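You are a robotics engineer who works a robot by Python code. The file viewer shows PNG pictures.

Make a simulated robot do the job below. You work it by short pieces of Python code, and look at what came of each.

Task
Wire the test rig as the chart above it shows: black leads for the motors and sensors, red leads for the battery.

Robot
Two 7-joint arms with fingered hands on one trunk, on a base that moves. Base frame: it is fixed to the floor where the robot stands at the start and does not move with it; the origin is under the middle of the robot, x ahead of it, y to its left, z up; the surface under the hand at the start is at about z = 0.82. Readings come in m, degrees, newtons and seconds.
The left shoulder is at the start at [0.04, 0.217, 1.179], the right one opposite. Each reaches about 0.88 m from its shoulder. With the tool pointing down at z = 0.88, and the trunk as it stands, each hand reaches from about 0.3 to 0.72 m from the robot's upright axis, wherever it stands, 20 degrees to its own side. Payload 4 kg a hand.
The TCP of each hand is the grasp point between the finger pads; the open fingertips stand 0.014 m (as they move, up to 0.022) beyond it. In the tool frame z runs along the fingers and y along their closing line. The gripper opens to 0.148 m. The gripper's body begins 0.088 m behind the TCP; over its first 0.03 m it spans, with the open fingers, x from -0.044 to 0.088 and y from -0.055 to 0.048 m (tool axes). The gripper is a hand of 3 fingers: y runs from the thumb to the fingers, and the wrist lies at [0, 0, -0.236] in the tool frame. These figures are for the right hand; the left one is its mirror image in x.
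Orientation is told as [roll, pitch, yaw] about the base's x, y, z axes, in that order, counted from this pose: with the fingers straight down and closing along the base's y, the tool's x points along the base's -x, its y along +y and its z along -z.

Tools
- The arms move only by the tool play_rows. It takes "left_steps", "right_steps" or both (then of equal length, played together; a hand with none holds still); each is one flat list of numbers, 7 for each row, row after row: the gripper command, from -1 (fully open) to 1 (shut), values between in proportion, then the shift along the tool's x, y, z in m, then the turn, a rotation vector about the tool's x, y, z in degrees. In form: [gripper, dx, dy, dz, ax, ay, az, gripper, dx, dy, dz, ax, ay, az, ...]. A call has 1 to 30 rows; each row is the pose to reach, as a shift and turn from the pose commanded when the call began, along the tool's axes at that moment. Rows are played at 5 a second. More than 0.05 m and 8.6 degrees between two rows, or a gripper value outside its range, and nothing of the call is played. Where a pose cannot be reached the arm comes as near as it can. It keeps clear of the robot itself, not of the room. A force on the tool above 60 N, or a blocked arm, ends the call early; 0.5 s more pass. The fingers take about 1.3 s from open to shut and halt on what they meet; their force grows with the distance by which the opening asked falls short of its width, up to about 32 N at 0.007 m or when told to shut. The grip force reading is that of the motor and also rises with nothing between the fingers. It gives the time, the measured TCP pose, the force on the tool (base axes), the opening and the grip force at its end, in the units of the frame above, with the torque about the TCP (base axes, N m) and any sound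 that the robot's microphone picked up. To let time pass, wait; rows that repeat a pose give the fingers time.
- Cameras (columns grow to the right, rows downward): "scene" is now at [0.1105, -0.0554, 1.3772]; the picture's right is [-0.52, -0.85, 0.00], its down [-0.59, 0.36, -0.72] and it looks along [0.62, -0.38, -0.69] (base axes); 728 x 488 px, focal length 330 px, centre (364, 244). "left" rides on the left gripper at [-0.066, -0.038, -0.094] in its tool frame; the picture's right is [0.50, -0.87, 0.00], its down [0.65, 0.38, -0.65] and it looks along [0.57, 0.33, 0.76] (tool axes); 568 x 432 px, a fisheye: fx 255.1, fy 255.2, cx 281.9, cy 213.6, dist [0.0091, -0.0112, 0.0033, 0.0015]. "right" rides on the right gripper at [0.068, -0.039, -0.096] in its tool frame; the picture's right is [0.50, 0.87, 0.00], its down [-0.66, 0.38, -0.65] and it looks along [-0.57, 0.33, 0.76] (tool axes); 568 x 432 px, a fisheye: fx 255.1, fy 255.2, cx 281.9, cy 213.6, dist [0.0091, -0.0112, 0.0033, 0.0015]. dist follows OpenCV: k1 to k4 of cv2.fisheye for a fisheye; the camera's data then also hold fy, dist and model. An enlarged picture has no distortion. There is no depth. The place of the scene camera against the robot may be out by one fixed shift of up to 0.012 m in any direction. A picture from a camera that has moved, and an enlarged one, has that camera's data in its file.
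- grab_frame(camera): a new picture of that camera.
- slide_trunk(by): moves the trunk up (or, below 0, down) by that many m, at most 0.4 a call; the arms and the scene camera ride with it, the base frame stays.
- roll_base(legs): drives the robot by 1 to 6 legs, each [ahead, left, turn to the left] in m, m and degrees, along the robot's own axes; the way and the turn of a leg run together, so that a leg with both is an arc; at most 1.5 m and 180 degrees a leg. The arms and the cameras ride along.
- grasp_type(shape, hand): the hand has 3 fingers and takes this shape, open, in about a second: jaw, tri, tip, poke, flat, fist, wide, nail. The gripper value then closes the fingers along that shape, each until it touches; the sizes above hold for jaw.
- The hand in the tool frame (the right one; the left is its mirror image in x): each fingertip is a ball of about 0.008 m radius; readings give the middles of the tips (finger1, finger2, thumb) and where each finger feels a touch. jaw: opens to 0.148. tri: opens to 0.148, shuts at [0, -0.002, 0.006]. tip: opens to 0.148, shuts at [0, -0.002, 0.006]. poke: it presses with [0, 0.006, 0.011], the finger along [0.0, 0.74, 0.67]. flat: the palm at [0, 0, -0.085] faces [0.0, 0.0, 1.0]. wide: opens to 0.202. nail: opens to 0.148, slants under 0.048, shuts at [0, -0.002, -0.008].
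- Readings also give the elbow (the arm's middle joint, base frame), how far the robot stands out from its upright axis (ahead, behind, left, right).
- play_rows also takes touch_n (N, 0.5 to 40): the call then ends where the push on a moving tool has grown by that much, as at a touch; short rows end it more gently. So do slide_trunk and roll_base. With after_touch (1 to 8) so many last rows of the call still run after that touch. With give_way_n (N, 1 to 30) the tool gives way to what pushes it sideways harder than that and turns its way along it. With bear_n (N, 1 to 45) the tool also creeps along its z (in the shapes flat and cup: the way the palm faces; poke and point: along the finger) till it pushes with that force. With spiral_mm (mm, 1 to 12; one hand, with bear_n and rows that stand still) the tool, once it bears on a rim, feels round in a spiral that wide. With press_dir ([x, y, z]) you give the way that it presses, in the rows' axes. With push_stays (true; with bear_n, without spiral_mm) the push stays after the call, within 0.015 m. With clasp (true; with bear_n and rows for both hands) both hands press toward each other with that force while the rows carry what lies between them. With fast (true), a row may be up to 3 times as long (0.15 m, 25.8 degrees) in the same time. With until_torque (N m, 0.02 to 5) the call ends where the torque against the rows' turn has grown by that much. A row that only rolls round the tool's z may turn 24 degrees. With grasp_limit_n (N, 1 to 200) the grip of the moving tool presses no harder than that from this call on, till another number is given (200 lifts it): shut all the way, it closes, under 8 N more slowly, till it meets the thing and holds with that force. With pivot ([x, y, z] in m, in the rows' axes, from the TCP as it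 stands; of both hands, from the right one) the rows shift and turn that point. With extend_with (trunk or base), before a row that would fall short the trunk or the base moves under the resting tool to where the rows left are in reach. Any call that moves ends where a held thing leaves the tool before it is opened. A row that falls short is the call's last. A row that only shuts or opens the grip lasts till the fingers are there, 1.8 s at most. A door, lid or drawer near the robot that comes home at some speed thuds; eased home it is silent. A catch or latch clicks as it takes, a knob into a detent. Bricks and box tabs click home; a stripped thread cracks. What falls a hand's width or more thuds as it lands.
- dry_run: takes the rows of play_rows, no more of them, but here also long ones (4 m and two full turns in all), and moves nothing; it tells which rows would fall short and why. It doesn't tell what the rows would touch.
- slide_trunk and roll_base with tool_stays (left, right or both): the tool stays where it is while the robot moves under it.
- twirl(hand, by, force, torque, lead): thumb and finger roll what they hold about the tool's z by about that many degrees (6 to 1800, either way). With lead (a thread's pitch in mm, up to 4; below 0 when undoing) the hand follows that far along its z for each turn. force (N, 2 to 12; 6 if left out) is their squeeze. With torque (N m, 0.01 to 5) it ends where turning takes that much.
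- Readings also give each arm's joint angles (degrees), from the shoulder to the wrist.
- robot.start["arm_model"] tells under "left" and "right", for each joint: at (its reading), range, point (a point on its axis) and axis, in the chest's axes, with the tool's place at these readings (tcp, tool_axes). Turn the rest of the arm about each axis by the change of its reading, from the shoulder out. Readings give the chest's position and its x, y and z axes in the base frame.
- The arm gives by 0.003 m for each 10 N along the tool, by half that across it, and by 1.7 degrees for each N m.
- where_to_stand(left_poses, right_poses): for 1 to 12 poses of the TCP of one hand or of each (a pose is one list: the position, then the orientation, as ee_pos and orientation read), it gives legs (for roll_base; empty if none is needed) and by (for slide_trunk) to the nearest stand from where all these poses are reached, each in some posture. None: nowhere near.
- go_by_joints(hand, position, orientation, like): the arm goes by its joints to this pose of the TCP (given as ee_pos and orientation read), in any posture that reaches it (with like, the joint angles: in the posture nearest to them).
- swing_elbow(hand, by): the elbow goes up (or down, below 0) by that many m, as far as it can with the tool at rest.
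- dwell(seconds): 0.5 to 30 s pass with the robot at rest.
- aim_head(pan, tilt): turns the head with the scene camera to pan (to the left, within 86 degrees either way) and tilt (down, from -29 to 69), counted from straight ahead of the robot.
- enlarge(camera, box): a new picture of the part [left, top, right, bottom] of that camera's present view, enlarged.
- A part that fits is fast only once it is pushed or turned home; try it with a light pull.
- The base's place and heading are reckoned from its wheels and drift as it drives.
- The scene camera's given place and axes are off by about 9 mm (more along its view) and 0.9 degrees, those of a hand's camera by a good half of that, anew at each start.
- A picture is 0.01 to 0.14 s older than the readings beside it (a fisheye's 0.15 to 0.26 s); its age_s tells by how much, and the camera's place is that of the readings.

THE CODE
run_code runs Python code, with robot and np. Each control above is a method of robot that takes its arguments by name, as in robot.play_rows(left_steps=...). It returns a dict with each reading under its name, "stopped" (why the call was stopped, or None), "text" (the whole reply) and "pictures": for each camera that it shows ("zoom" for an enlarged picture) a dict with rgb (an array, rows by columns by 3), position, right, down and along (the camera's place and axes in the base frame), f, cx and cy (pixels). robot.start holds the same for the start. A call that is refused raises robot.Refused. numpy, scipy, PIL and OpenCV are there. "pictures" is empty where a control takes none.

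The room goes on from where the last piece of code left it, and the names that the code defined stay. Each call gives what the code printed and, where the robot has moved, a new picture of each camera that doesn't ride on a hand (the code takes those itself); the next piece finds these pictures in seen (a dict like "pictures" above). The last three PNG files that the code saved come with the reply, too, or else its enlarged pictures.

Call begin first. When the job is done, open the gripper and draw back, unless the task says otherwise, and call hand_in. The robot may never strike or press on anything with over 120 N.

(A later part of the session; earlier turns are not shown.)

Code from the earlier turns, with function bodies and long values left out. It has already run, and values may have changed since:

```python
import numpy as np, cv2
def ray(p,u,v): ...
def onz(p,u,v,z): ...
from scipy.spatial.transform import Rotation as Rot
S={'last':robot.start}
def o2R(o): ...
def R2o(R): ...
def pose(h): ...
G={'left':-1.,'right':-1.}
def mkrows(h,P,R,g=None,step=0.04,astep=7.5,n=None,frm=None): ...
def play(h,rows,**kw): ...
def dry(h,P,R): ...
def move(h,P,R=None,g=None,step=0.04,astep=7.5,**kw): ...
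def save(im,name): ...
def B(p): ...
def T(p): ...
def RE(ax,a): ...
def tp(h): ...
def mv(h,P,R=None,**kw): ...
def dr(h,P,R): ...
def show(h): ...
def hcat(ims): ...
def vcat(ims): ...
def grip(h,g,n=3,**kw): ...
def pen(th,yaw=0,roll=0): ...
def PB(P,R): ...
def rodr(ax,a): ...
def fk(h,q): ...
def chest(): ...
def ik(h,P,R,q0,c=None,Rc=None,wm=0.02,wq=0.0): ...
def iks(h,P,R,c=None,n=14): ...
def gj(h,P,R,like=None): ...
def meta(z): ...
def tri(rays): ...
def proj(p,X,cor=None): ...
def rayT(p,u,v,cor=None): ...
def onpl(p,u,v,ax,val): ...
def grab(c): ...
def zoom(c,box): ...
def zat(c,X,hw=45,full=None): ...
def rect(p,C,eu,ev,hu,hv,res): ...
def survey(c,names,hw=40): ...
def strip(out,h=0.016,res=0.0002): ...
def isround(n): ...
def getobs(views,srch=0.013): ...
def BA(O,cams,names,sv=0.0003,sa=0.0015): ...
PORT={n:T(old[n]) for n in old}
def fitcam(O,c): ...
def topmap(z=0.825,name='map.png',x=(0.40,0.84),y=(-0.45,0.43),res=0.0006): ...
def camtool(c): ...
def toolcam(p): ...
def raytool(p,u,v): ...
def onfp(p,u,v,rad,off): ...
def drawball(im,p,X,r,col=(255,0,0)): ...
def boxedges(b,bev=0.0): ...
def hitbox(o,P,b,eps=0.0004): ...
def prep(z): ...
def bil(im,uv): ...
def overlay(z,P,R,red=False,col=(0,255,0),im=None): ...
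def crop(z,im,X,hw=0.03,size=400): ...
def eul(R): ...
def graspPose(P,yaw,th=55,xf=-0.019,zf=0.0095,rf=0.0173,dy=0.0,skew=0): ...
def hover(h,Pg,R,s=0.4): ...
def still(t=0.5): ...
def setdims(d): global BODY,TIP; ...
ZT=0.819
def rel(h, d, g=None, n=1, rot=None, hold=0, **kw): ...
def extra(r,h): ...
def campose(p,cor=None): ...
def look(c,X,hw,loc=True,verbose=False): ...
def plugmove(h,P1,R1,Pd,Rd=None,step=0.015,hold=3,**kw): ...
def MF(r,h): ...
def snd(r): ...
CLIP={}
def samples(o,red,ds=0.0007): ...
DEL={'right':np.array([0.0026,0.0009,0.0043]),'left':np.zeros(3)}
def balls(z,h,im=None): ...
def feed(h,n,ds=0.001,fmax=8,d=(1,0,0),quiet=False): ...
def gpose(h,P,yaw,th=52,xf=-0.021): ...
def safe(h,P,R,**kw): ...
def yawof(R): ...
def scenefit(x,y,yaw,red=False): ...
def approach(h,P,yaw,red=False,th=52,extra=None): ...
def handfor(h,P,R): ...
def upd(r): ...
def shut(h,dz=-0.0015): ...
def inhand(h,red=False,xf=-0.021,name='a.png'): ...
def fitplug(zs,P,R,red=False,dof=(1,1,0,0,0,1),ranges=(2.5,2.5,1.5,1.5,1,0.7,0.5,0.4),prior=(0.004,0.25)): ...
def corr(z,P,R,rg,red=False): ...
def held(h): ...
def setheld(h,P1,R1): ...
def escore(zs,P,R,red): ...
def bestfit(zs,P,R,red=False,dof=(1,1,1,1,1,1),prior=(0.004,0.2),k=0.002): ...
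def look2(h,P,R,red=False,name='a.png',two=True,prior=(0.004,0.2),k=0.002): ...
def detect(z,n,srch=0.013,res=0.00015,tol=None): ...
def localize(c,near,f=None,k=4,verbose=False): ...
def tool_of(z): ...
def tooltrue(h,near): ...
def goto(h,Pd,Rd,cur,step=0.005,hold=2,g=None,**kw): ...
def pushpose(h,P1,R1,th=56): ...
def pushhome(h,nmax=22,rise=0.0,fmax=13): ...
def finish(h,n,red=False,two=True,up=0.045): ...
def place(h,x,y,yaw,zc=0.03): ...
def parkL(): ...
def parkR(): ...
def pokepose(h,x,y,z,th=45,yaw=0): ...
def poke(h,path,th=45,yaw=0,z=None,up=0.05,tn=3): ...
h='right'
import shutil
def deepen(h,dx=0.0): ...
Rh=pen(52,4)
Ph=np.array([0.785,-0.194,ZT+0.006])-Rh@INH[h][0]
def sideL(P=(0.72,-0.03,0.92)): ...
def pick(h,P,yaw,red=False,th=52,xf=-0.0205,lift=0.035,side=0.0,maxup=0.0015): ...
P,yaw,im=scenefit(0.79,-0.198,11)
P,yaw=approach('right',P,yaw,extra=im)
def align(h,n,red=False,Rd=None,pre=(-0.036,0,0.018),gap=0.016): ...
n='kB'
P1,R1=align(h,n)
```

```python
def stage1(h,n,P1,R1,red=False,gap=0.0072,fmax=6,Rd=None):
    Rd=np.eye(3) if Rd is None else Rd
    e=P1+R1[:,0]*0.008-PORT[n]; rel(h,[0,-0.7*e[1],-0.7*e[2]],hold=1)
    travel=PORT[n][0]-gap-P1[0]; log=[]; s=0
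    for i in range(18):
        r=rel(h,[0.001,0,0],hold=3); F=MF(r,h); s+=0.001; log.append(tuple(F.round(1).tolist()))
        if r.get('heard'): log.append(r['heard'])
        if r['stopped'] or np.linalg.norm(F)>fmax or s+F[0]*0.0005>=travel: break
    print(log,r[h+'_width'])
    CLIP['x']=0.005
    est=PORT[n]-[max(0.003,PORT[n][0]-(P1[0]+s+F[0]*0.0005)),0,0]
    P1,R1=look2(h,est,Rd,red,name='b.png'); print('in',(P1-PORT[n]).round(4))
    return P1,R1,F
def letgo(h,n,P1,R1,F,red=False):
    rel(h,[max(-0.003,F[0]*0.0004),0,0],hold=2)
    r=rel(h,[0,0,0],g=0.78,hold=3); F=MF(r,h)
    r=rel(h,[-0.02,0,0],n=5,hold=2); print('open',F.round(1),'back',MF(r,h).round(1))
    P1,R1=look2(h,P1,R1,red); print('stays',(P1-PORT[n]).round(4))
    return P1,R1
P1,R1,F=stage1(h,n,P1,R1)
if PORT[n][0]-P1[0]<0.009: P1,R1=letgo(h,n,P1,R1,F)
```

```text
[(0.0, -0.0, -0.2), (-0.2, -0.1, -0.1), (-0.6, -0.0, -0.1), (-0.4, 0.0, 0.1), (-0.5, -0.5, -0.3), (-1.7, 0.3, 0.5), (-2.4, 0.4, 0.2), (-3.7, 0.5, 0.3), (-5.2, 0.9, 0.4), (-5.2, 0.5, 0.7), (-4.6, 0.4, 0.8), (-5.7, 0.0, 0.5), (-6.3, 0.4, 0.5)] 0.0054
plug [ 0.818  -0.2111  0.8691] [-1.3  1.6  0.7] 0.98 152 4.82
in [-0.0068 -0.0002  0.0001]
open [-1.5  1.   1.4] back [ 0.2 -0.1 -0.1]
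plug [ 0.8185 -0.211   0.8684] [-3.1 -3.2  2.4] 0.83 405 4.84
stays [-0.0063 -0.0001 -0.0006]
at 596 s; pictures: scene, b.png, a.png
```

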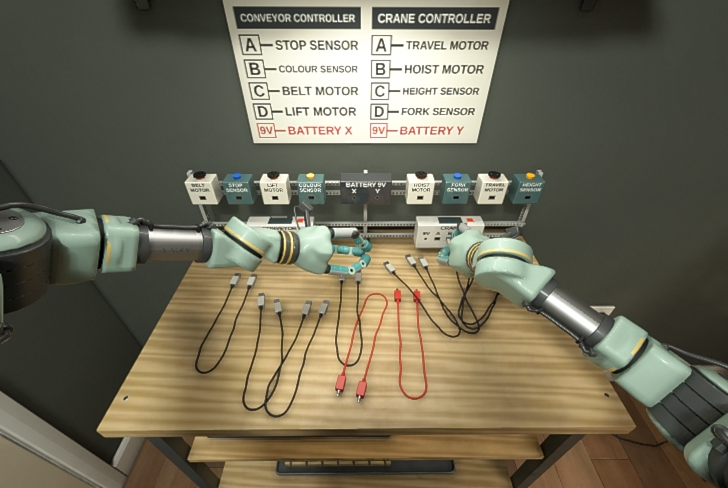

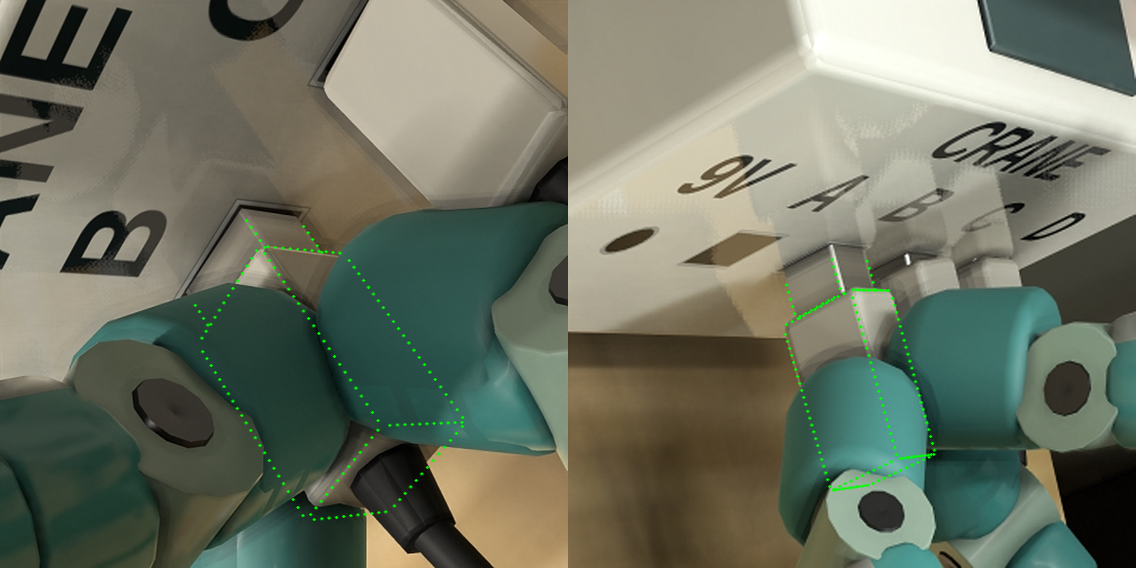

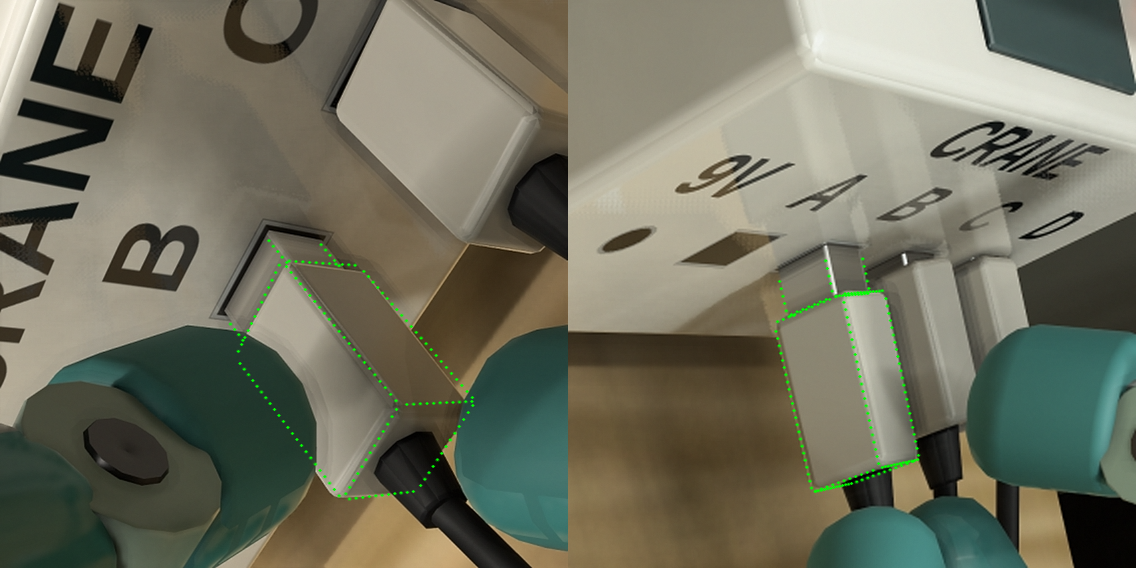

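```python
def straighten(h,n,P1,red=False,Rd=None,name='a.png'):
    Rd=np.eye(3) if Rd is None else Rd
    CLIP['x']=max(0,PORT[n][0]-P1[0]-0.002)
    P1,R1=look2(h,np.r_[P1[0],PORT[n][1:]],Rd,red,name=name,k=0.0025)
    rear=P1-0.036*R1[:,0]; c=np.clip(PORT[n]-rear,-0.004,0.004); c[0]=0
    print('gap',round(PORT[n][0]-P1[0],4),'corr',c.round(4),'tcp-port',(tool_of(S['zs'][0])[0]-PORT[n]).round(4))
    if np.linalg.norm(c)>0.0009: rel(h,0.9*c,n=2,hold=2)
    return P1,R1
def pushhome(h,nmax=22,fjam=13.5,snap=False):
    log=[]
    for i in range(nmax):
        r=rel(h,[0.001,0,0],hold=3); F=MF(r,h); log.append(round(float(-F[0]),1))
        if r.get('heard'): log.append(r['heard']); snap=True
        if r['stopped'] or (snap and -F[0]>11) or -F[0]>fjam or np.hypot(F[1],F[2])>7: break
    print(log,F.round(1)); return snap
def stage2(h,n,P1,R1,red=False,Rd=None,seated=False):
    Rp=pen(56); rear=P1-0.036*R1[:,0]; ax=np.r_[rear[0],0.4*PORT[n][1:]+0.6*rear[1:]]
    Pp=ax+np.array([-0.005,0.002,0.0105])-Rp@(DEL[h]-DEL['right'])
    cur=tooltrue(h,P1)
    if np.linalg.norm((cur[0]-Pp)[:2])>0.008: goto(h,Pp+[0,0,0.02],Rp,cur); cur=tooltrue(h,P1)
    goto(h,Pp,Rp,cur,step=0.003); cur=tooltrue(h,P1)
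    if np.linalg.norm(cur[0]-Pp)>0.0012: goto(h,Pp,Rp,cur)
    r=rel(h,[0,0,0],g=1,hold=5,grasp_limit_n=12); print('closed',MF(r,h).round(1),r[h+'_width'],r[h+'_finger_force'])
    snap=seated or bool(r.get('heard'))
    P1,R1=straighten(h,n,P1+[0.0007*(not seated),0,0],red,Rd)
    for k in range(3):
        snap=pushhome(h,snap=snap)
        if snap: break
        rel(h,[-0.004,0,0],n=2,hold=2); P1,R1=straighten(h,n,P1+[0.001,0,0],red,Rd)
    return snap
ok=stage2(h,n,P1,R1); print(ok)
if ok: finish(h,n)
```

```text
closed [-1.9 -0.1 -0.1] 0.0 4.6
plug [ 0.8186 -0.2109  0.8685] [-0.6 -2.7  0.8] 0.97 356 5.22
gap 0.0062 corr [0.     0.0004 0.0022] tcp-port [-0.0482  0.0002  0.0082]
[4.2, 5.2, 5.6, 6.7, 8.6, 9.3, 10.0, 7.4, 'snap', 7.0, 8.7, 10.4, 12.3] [-12.3  -0.8   0.7]
True
pull [-10.0, -6.7, -4.6, -2.9, -1.7, 0.6, 2.6]
[-0.6  0.4 -0.2]
plug [ 0.825  -0.2108  0.8689] [-2.4 -0.4  1. ] 0.95 314 4.93
kB gap [ 0.0002  0.0001 -0.0001]
at 620 s; pictures: scene, a.png, b.png
```

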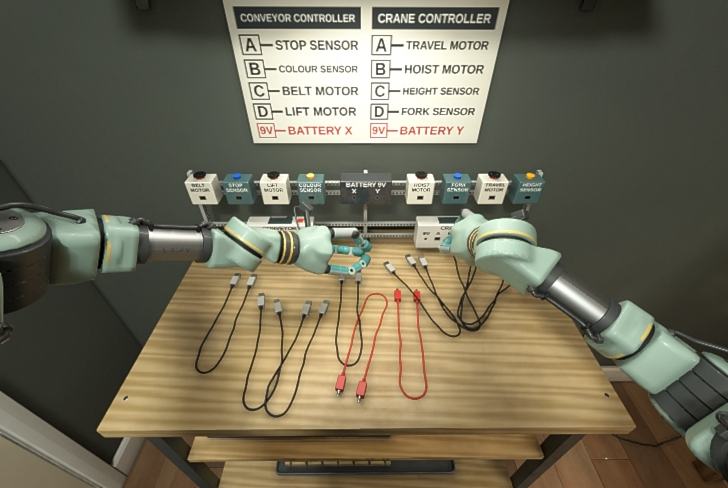

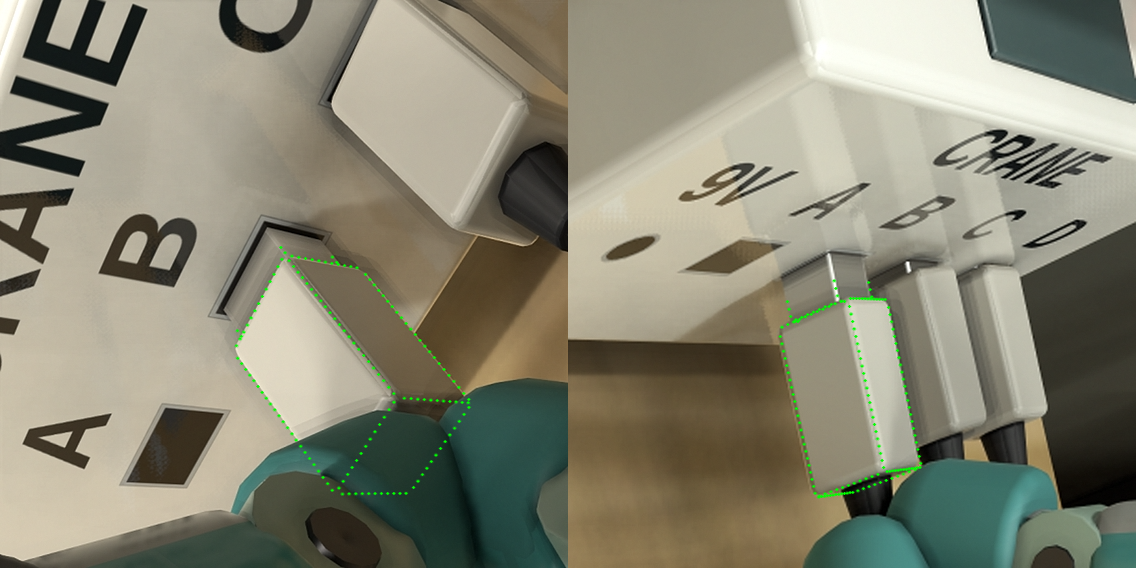

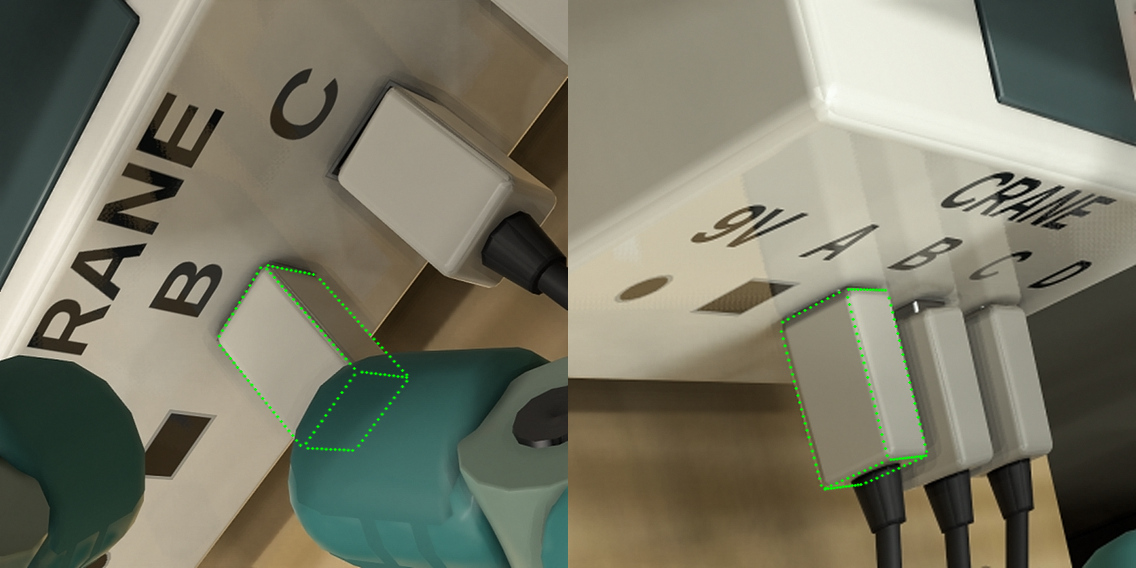

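```python
parkR(); parkL(); still(); _=topmap(y=(-0.45,0.1),x=(0.42,0.84))
```

```text
at 627 s; pictures: scene, map.png
```

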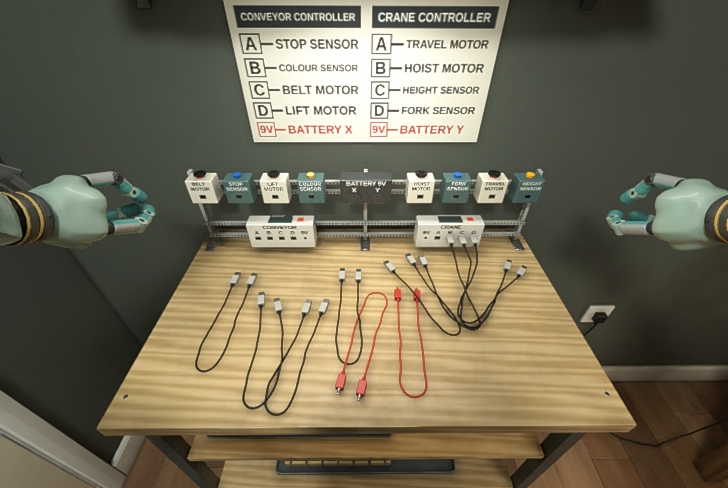

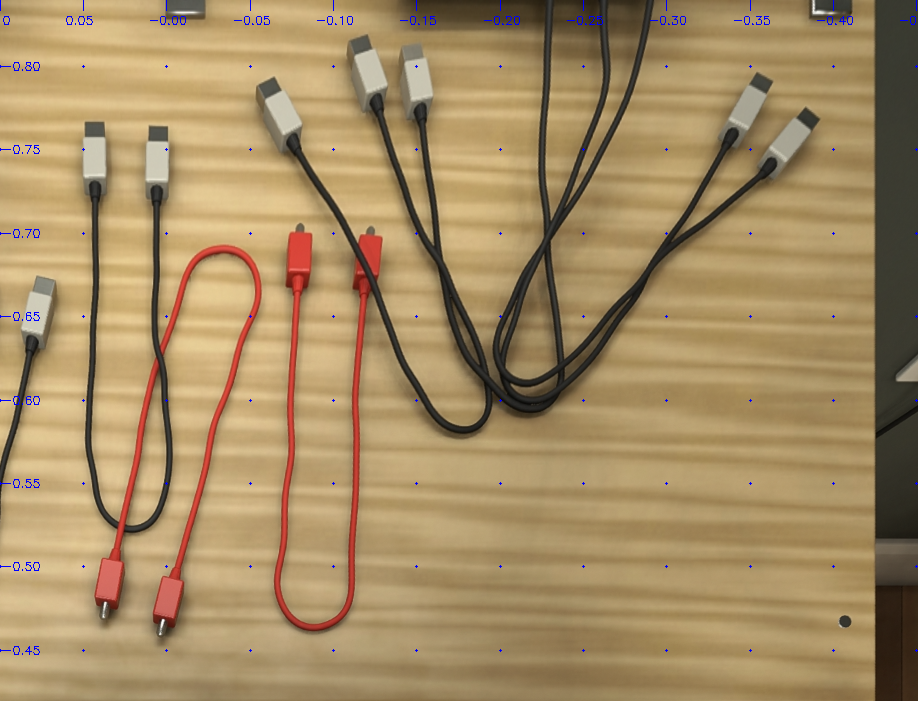

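```python
def shape(h,s):
    upd(robot.grasp_type(shape=s,hand=h)); G[h]=-1
    if s=='jaw': grip(h,0.6,5)
shape(h,'poke'); safe(h,[0.70,-0.2,1.0],pen(45,-25))
r=poke(h,[(0.781,-0.1375),(0.781,-0.123)],th=38,yaw=-35,z=ZT+0.0105); rel(h,[0,-0.002,0]); rel(h,[0,0,0.08],n=6,hold=1)
safe(h,[0.70,-0.25,1.0],pen(50,-10)); shape(h,'jaw'); parkR(); still(); _=topmap(y=(-0.3,0.1),x=(0.6,0.84))
```

```text
[-0.3 -0.  -0.4]
at 648 s; pictures: scene, map.png
```

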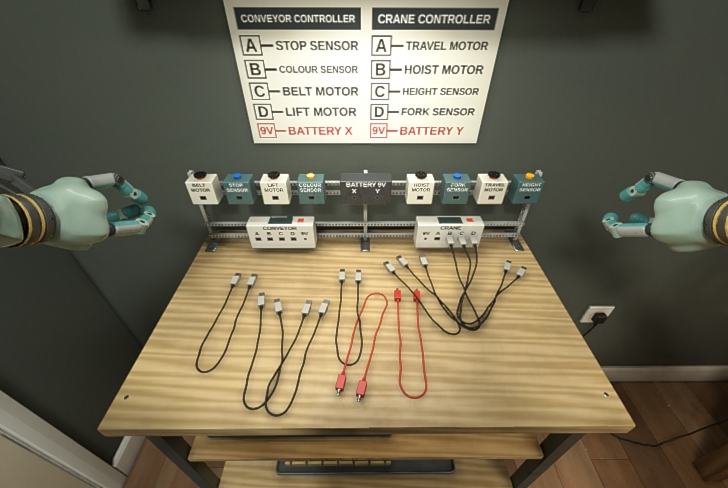

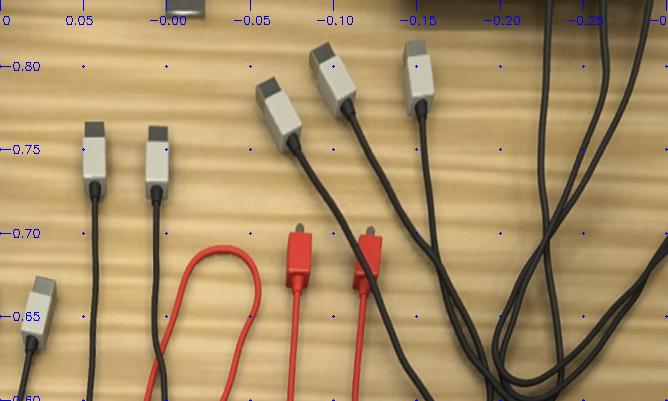

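```python
P,yaw,im=scenefit(0.80,-0.096,28)
P,yaw=approach(h,P,yaw,extra=im); show(h)
pick(h,P,yaw,lift=0.055,th=50)
n='kA'
Ph,Rh=handfor(h,PORT[n]+[-0.036,0.02,0.025],np.eye(3)); safe(h,Ph,Rh,step=0.012)
sideL((0.72,PORT[n][1]+0.21,0.92))
P1,R1=align(h,n)
```

```text
scene [ 0.7981 -0.0959  0.825 ] [ 0.   0.  27.9] 0.86 268
flat [ 0.7983 -0.0953  0.825 ] [ 0.   0.  27.5] 1.0 252
free [ 0.7986 -0.0949  0.8246] [-1.5 -3.  25.8] 0.99 257
right T pos [ 0.7742 -0.1366  0.8818] ori [-52.    0.2 117.9] F [0.2 0.5 1. ] w 0.0302 gf 0.1 elbow [ 0.38 -0.39  0.99] q [54.6, 30.9, -55.2, 85.6, 60.0, -58.5, -146.8]
low [ 0.7992 -0.0952  0.825 ] [ 0.   0.  27.3] 0.95 183 [0.2 0.5 0.1]
STOP stopped in row 6 (right hand): the force on the tool changed by as much as was asked; the commanded pose now lies on the row's line, as far along as the tool got
down at [ 0.0001 -0.0001  0.0077] [ 0.   0.  27.7] [ 0.5  0.1 -0.2]
Traceback (most recent call last):
  File "code84", line 4, in <module>
    pick(h,P,yaw,lift=0.055,th=50)
    ~~~~^^^^^^^^^^^^^^^^^^^^^^^^^^
  File "code78", line 20, in pick
    save(hcat([grab(h)['rgb'],overlay(z,P2,R2,red)]),'a.png'); raise RuntimeError('too high')
                                                               ^^^^^^^^^^^^^^^^^^^^^^^^^^^^^^
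RuntimeError: too high
at 659 s; pictures: scene, a.png
```

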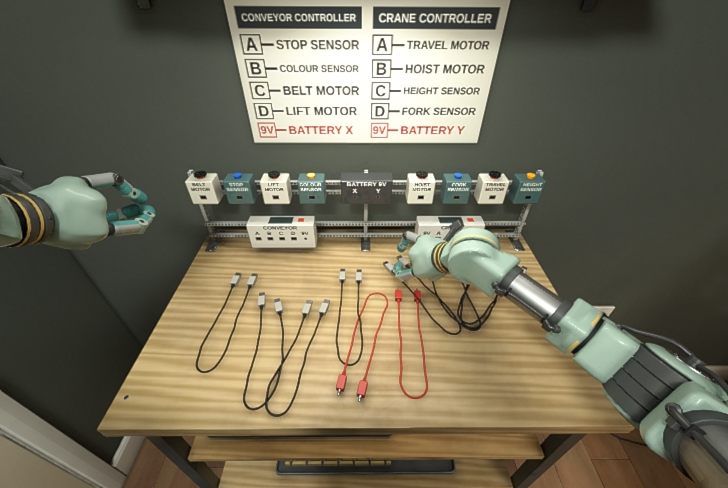

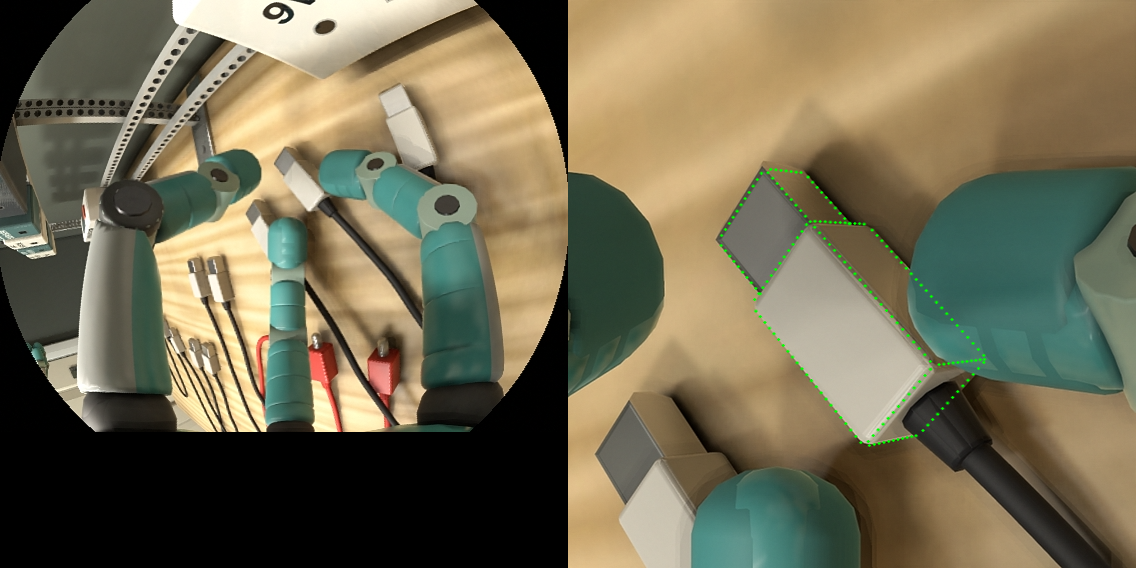

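```python
def pick(h,P,yaw,red=False,th=52,xf=-0.0205,lift=0.035,side=0.0,maxup=0.0015,g0=0.69,dy=0.0,start=True):
    Pg,Rg=gpose(h,P,yaw,th,xf); sv=RE('z',yaw)@np.array([0,side,0])
    if start:
        mv(h,Pg+sv+[0,0,0.04],Rg,g=g0)
        if side: mv(h,Pg+sv+[0,0,0.015],Rg,step=0.008); mv(h,Pg+[0,0,0.014],Rg,step=0.005)
        else: mv(h,Pg+[0,0,0.013],Rg)
    else: grip(h,g0,3)
    still(0.6)
    z=look(h,P-RE('z',yaw)[:,0]*0.008,62,loc=False)
    P1,R1,sc,n=fitplug([z],P,RE('z',yaw),red,ranges=(2.5,2,1.5,1,.7,.5,.4)); print('low',P1.round(4),eul(R1),round(sc,2),n,MF(S['last'],h).round(1))
    if np.linalg.norm(P1-P)>0.004 or sc<0.7: 
        save(overlay(z,P1,R1,red),'a.png'); raise RuntimeError('plug moved')
    Pg,_=gpose(h,P1,yaw,th,xf); d=Pg-toolcam(z)[0]+RE('z',yaw)@np.array([0,dy,0])
    rel(h,[d[0],d[1],0],hold=1)
    r=rel(h,[0,0,d[2]+0.001],n=6,touch_n=3.5); still()
    z=look(h,P1-RE('z',yaw)[:,0]*0.008,62,loc=False)
    P2,R2,sc,n=fitplug([z],P1,R1,red,dof=(1,1,0,0,0,1),ranges=(2,1.5,1,.7,.5,.4))
    e=RE('z',-yaw)@(toolcam(z)[0]-gpose(h,P2,yaw,th,xf)[0]); print('down at',e.round(4),eul(R2),MF(S['last'],h).round(1))
    if e[2]>0.006:
        save(hcat([grab(h)['rgb'],overlay(z,P2,R2,red)]),'a.png'); raise RuntimeError('too high')
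    r=rel(h,RE('z',yaw)@np.array([-e[0],-e[1],0])*0.8,g=0.78,hold=3)
    r=rel(h,[0,0,-e[2]-0.005],n=8,touch_n=2.5); still()
    ez=toolcam(grab(h))[0][2]-Pg[2]; print('narrow, down at',round(ez,4),MF(S['last'],h).round(1))
    if ez>maxup:
        save(hcat([grab(h)['rgb'],look(h,P2,62,loc=False)['rgb']]),'a.png'); raise RuntimeError('too high')
    r=rel(h,[0,0,-0.0003],g=1,n=1,hold=6,grasp_limit_n=20); print('shut',r[h+'_width'],r[h+'_finger_force'],MF(r,h).round(1),r.get(h+'_touch'))
    if r[h+'_width']<0.004: inhand(h,red,xf); raise RuntimeError('shallow grip')
    if side: rel(h,[0,0,0.015],n=3); rel(h,sv+[0,0,0.005],n=4); lift-=0.02
    r=rel(h,[0,0,lift],n=5,hold=2); print('lift',r[h+'_width'],MF(r,h).round(1),r.get(h+'_touch'))
    inhand(h,red,xf)
pick(h,P,yaw,lift=0.055,th=50,g0=0.71,dy=-0.0015,start=False)
n='kA'
Ph,Rh=handfor(h,PORT[n]+[-0.036,0.02,0.025],np.eye(3)); safe(h,Ph,Rh,step=0.012)
sideL((0.72,PORT[n][1]+0.21,0.92))
P1,R1=align(h,n)
```

```text
low [ 0.7975 -0.0933  0.825 ] [ 0.   0.  28.7] 0.97 188 [-0.3  0.2 -0. ]
down at [ 0.0006 -0.0013  0.0006] [ 0.   0.  28.5] [-0.1 -0.   0.1]
STOP stopped in row 8 (right hand): the force on the tool changed by as much as was asked; the commanded pose now lies on the row's line, as far along as the tool got
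narrow, down at -0.0015 [0.5 0.4 1.6]
shut 0.005 18.8 [0.3 0.3 2. ] [[0.008, 0.0064, 0.0047], [-0.0065, 0.0055, 0.0051], [-0.0005, -0.0003, 0.0076]]
lift 0.005 [-0.  -0.3 -0.1] [[0.0065, 0.006, 0.0044], [-0.0069, 0.0052, 0.0044], [0.0, 0.0009, 0.0082]]
inhand [ 0.0213 -0.0008 -0.0124] [-0.3 -4.1 -3.4] 0.93 109
plug [ 0.7882 -0.1851  0.8853] [-1.7  2.8  1.9] 0.88 264 5.23
inhand [ 0.0203 -0.0013 -0.0131] [-2.  -1.5 -1.5]
plug [ 0.8064 -0.1831  0.8689] [-0.1  1.5  0.5] 0.94 234 4.5
inhand [ 0.02   -0.0013 -0.0135] [-2.3  0.3 -0.9]
off [-0.0184 -0.0002 -0.0001] [ 0.2 -0.3 -0.1] 0.004
plug [ 0.8091 -0.1823  0.8691] [ 0.2  0.2 -0.5] 0.93 248 4.51
inhand [ 0.02   -0.0012 -0.0134] [-2.   0.4 -1.4]
off [-0.0157  0.0006  0.0001] nose [-0.0037  0.0005  0.0001] [-0.5 -0.1 -0. ]
right T pos [ 0.7889 -0.1821  0.883 ] ori [-56.4  -2.1  90.9] F [-0.6 -0.2 -1.3] w 0.0041 gf 20.3 elbow [ 0.38 -0.37  0.97] q [50.4, 27.0, -52.3, 89.2, 34.5, -73.1, -108.8]
at 683 s; pictures: scene, b.png, a.png
```

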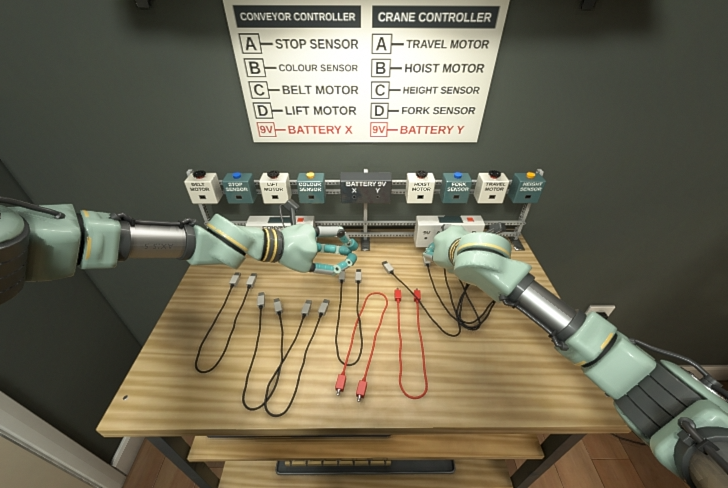

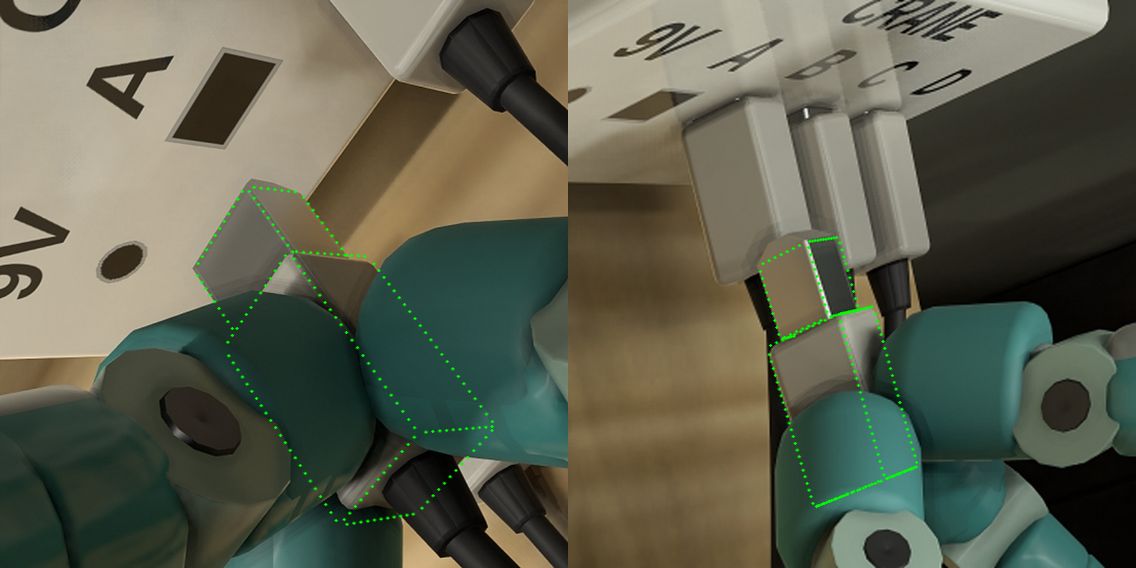

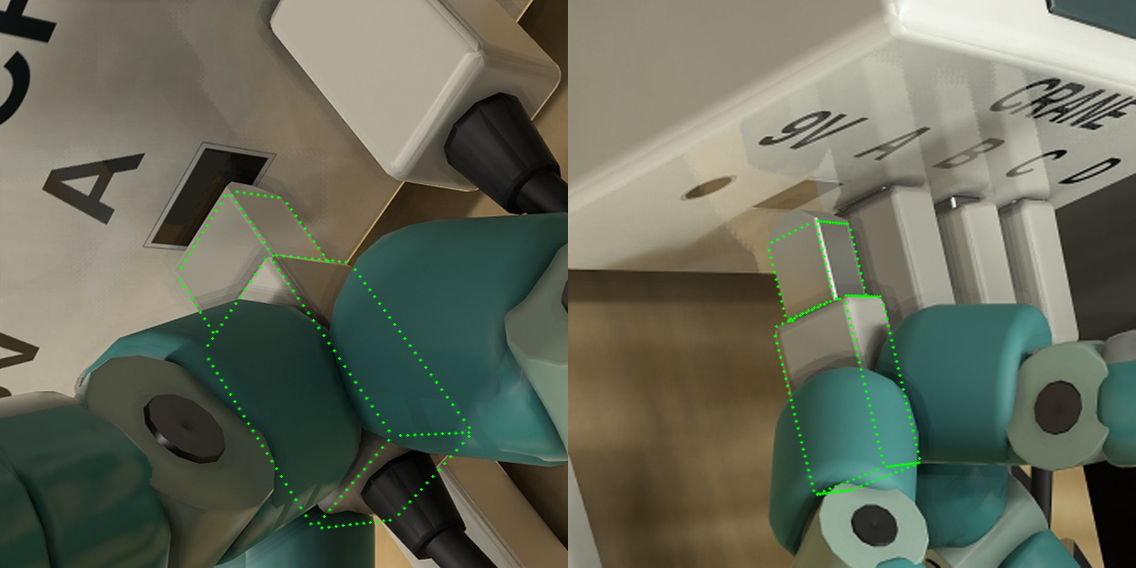

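```python
def insert(h,n,P1,R1,red=False,Rd=None,gap=0.0075,up=0.045):
    P1,R1,F=stage1(h,n,P1,R1,red,gap=gap,Rd=Rd)
    if PORT[n][0]-P1[0]>0.009: raise RuntimeError('not in far enough')
    P1,R1=letgo(h,n,P1,R1,F,red)
    if np.linalg.norm((P1-PORT[n])[1:])>0.002: raise RuntimeError('not in the port')
    ok=stage2(h,n,P1,R1,red,Rd)
    if not ok: raise RuntimeError('no snap')
    finish(h,n,red,up=up)
insert(h,n,P1,R1)
parkR(); parkL(); still(); _=topmap(y=(-0.45,0.1),x=(0.42,0.84))
```

```text
[(-0.8, 0.2, 0.1), (-0.0, 0.2, -0.2), (-0.9, -0.1, 0.2), (-0.5, -0.2, 0.2), (-1.3, -0.4, 0.0), (-1.9, -0.3, -0.0), (-2.5, -0.1, -0.3), (-4.0, -0.5, 0.2), (-5.1, -0.5, 0.1), (-5.6, -0.4, 0.2), (-7.0, -0.6, 0.5)] 0.0045
plug [ 0.8165 -0.1825  0.8693] [-1.2 -0.8  2. ] 0.93 157 4.71
in [-0.0083  0.0004  0.0003]
open [-0.9  0.1  0.4] back [-0.2 -0.1 -0.1]
plug [ 0.8169 -0.1822  0.8686] [-2.5 -2.2  0.8] 0.87 389 4.75
stays [-0.0079  0.0007 -0.0004]
closed [-1.4  0.1  0. ] 0.0 12.0
plug [ 0.8183 -0.1822  0.8686] [-0.9 -0.9 -1.4] 0.93 391 5.13
gap 0.0065 corr [ 0.     -0.0015  0.001 ] tcp-port [-0.0499  0.0025  0.0088]
[2.5, 3.8, 5.0, 5.3, 6.0, 7.7, 9.1, 9.8, 10.5, 7.3, 'snap', 7.3, 8.3, 10.1, 11.0, 13.1] [-13.1  -0.6   1.2]
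pull [-11.8, -9.0, -6.9, -5.4, -3.0, -0.1, -0.1, 2.8]
[0.1 0.  0.3]
plug [ 0.8251 -0.1828  0.8688] [-2.1 -1.7 -0.1] 0.95 316 5.41
kA gap [ 0.0003  0.0001 -0.0002]
at 736 s; pictures: scene, a.png, b.png, map.png
```

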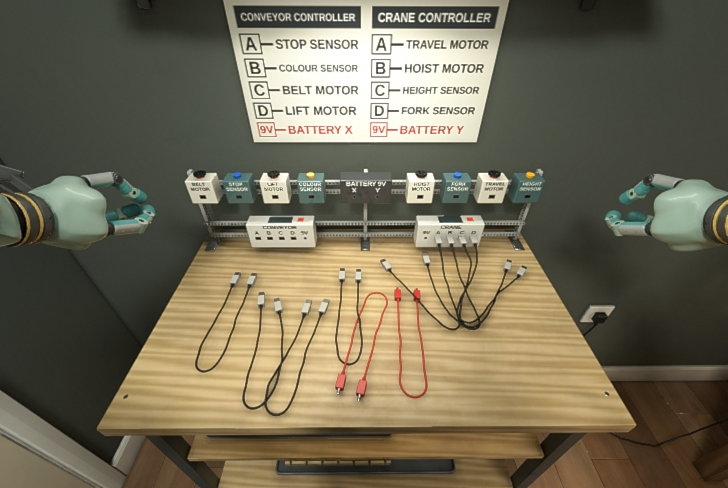

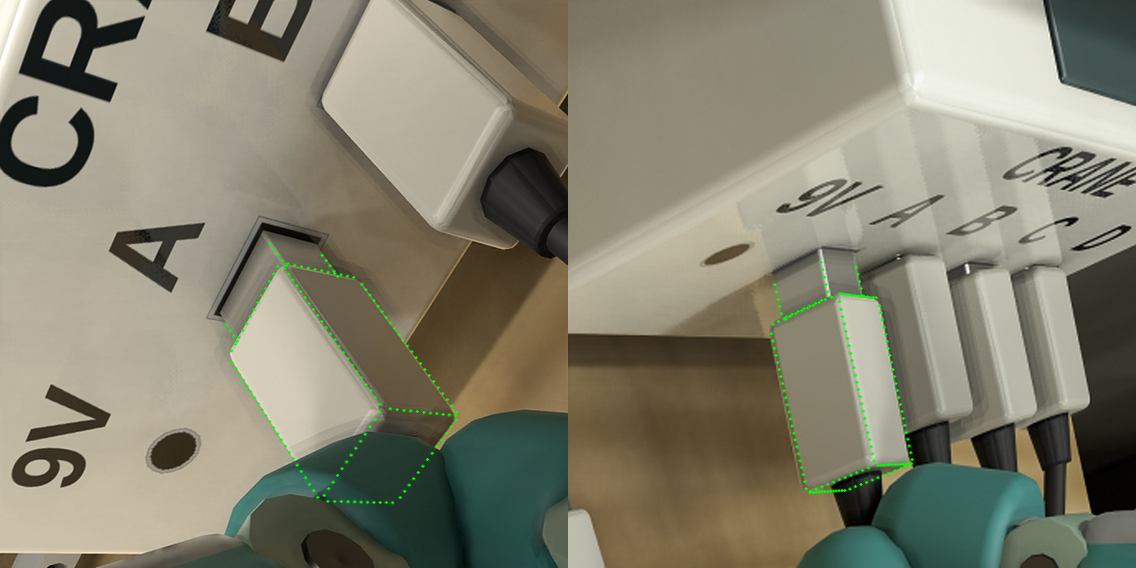

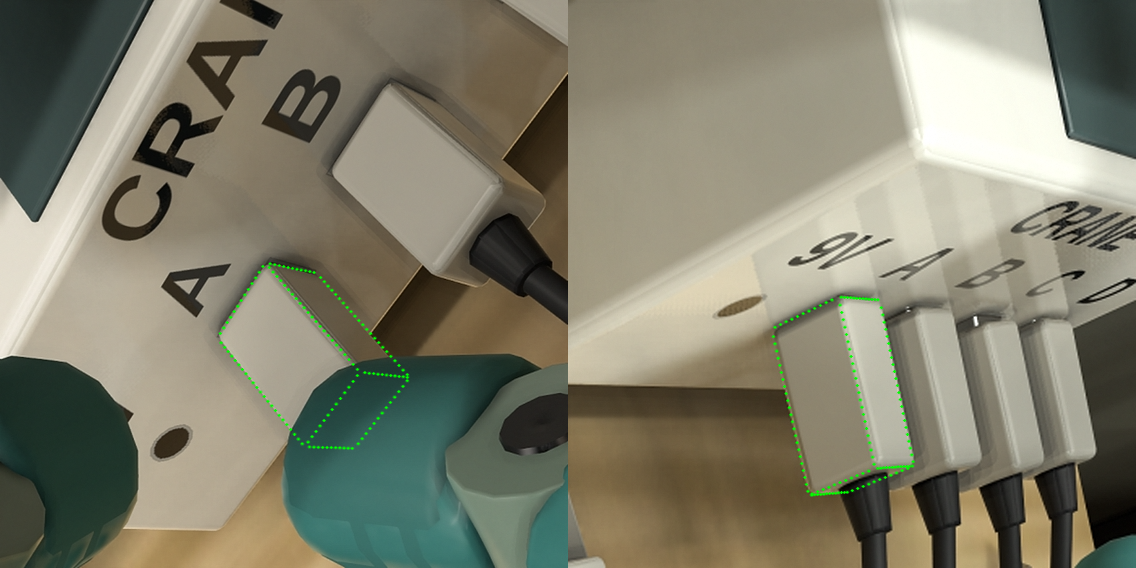

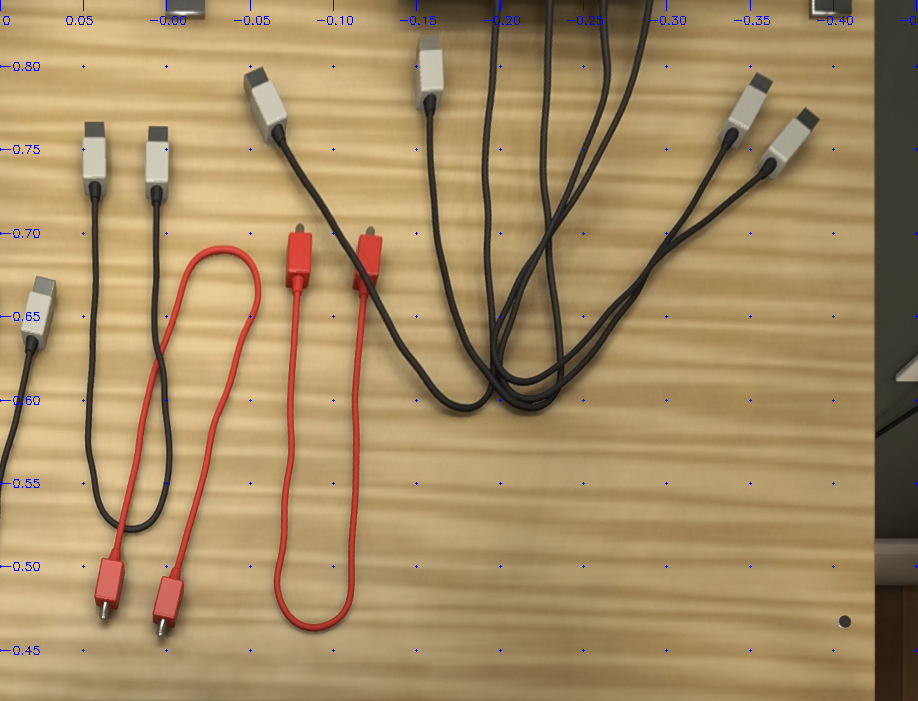

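```python
n='kC'
safe(h,[0.74,-0.245,0.98],pen(56),g=0.78); safe(h,[0.765,-0.25,0.925],pen(56))
sideL((0.72,-0.03,0.94)); still(0.6)
CLIP['x']=0.0
P1,R1=look2(h,PORT[n]-[0.0007,0,0],RE('z',5),name='c.png'); print((P1-PORT[n]).round(4))
ok=stage2(h,n,P1,R1,seated=True); finish(h,n)
for m in ('kA','kB','kD'):
    CLIP['x']=0.0; P1,R1=look2(h,PORT[m],np.eye(3),name=None,k=0.001); print(m,(P1-PORT[m]).round(4))
CLIP.clear()
```

```text
plug [ 0.824  -0.2391  0.8687] [-3.6 -1.6  5. ] 0.96 282 5.35
[-0.0008 -0.0002 -0.0003]
closed [-2.3 -0.2  0.4] 0.0002 11.9
plug [ 0.8239 -0.2387  0.8689] [-3.9 -2.3  2.4] 0.91 287 5.13
gap 0.0009 corr [0.     0.0012 0.0015] tcp-port [-0.0428 -0.      0.0094]
[4.5, 4.8, 7.0, 7.6, 8.9, 10.0, 12.1] [-12.1  -0.5   0.6]
pull [-9.8, -7.9, -4.8, -2.3, -1.4, 0.3, 0.9, 3.0]
[0.1 0.  0.2]
plug [ 0.8251 -0.2385  0.869 ] [-2.7  0.9  1.4] 0.91 285 4.84
kC gap [0.0003 0.0004 0.    ]
plug [ 0.825  -0.1826  0.8689] [-2.2 -1.4 -0.4] 0.97 278 5.38
kA [ 0.0002  0.0003 -0.0001]
plug [ 0.8249 -0.2108  0.8689] [-2.6 -2.5  1.8] 0.9 335 5.25
kB [ 0.0001  0.0001 -0.0001]
plug [ 0.8249 -0.2668  0.8689] [-2.8 -1.4  0.8] 0.91 384 4.99
kD [ 0.0001  0.0001 -0.0001]
at 769 s; pictures: scene, c.png, a.png, b.png
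```

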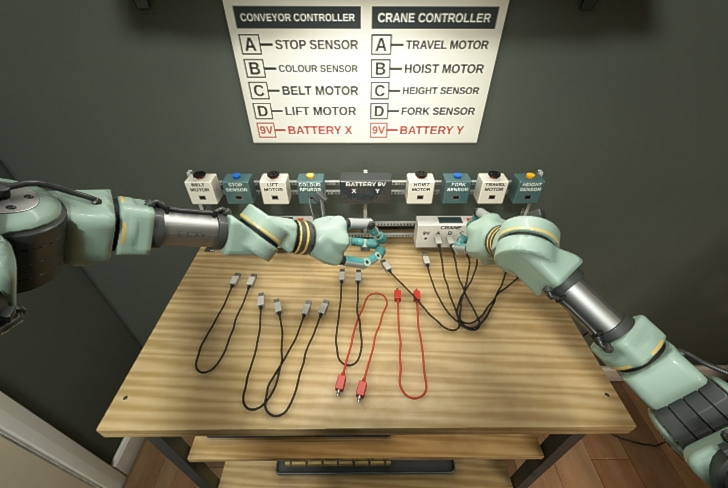

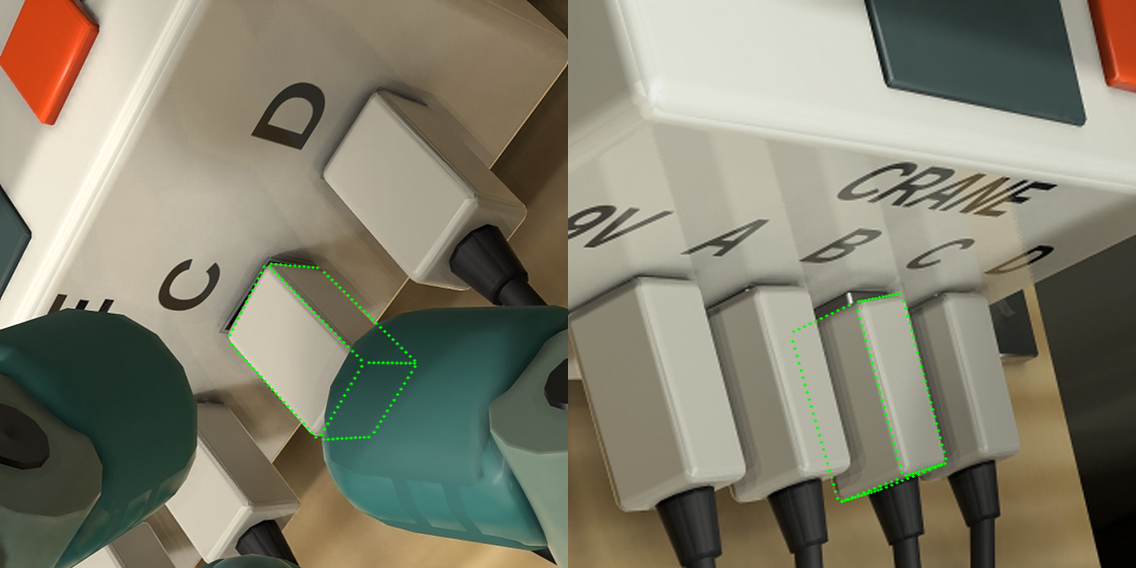

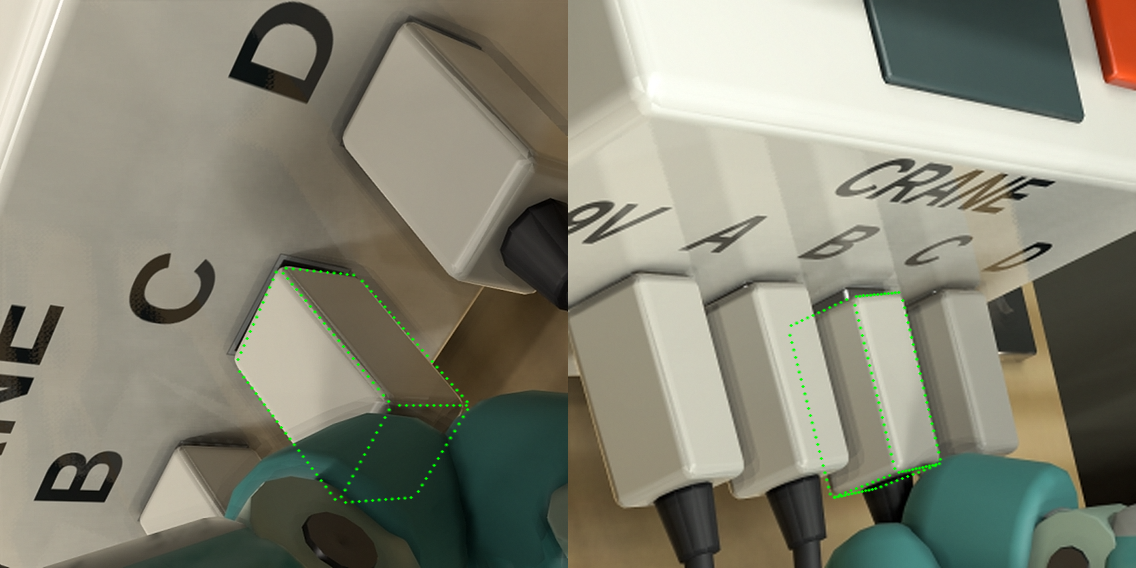

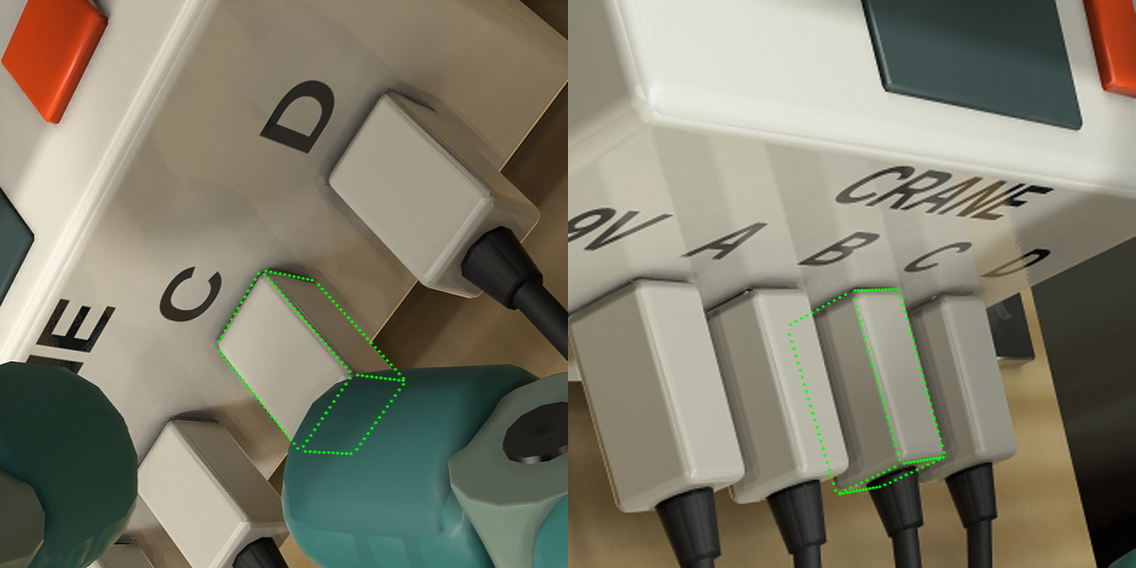

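```python
parkL(); parkR(); still()
P3,y3,im3=scenefit(0.783,-0.352,-28); P4,y4,im4=scenefit(0.762,-0.378,-38)
def uv_(y): return np.array([np.cos(np.radians(y)),np.sin(np.radians(y))])
shape(h,'poke')
# R4: push its rear to the right
s=P4[:2]-0.021*uv_(y4)+0.0178*uv_(y4+90); print(s)
r=poke(h,[tuple(s),tuple(s+0.02*uv_(y4-90))],th=36,yaw=0,z=ZT+0.0105); rel(h,[0,0.002,0]); rel(h,[0,0,0.03],n=4,hold=1)
# R3: swing its nose to the left
bt=P3[:2]-0.032*uv_(y3)
r=poke(h,[tuple(bt+0.036*uv_(a_)) for a_ in np.linspace(y3-30,-18,5)],th=36,yaw=0,z=ZT+0.0115,up=0.03); rel(h,[0,-0.002,0]); rel(h,[0,0,0.06],n=4,hold=1)
parkR(); shape(h,'jaw'); still(); _=topmap(y=(-0.45,0.1),x=(0.55,0.84))
```

```text
scene [ 0.7807 -0.351   0.825 ] [  0.    0.  -29.5] 0.96 250
scene [ 0.76   -0.3775  0.825 ] [  0.    0.  -39.9] 0.98 254
[ 0.75537014 -0.35039866]
STOP stopped in row 5 (right hand): the force on the tool changed by as much as was asked; the commanded pose now lies on the row's line, as far along as the tool got
touch on the way down [0.0004 0.0008 0.0077]
[ 0.3 -0.5  0.4]
at 805 s; pictures: scene, map.png
```

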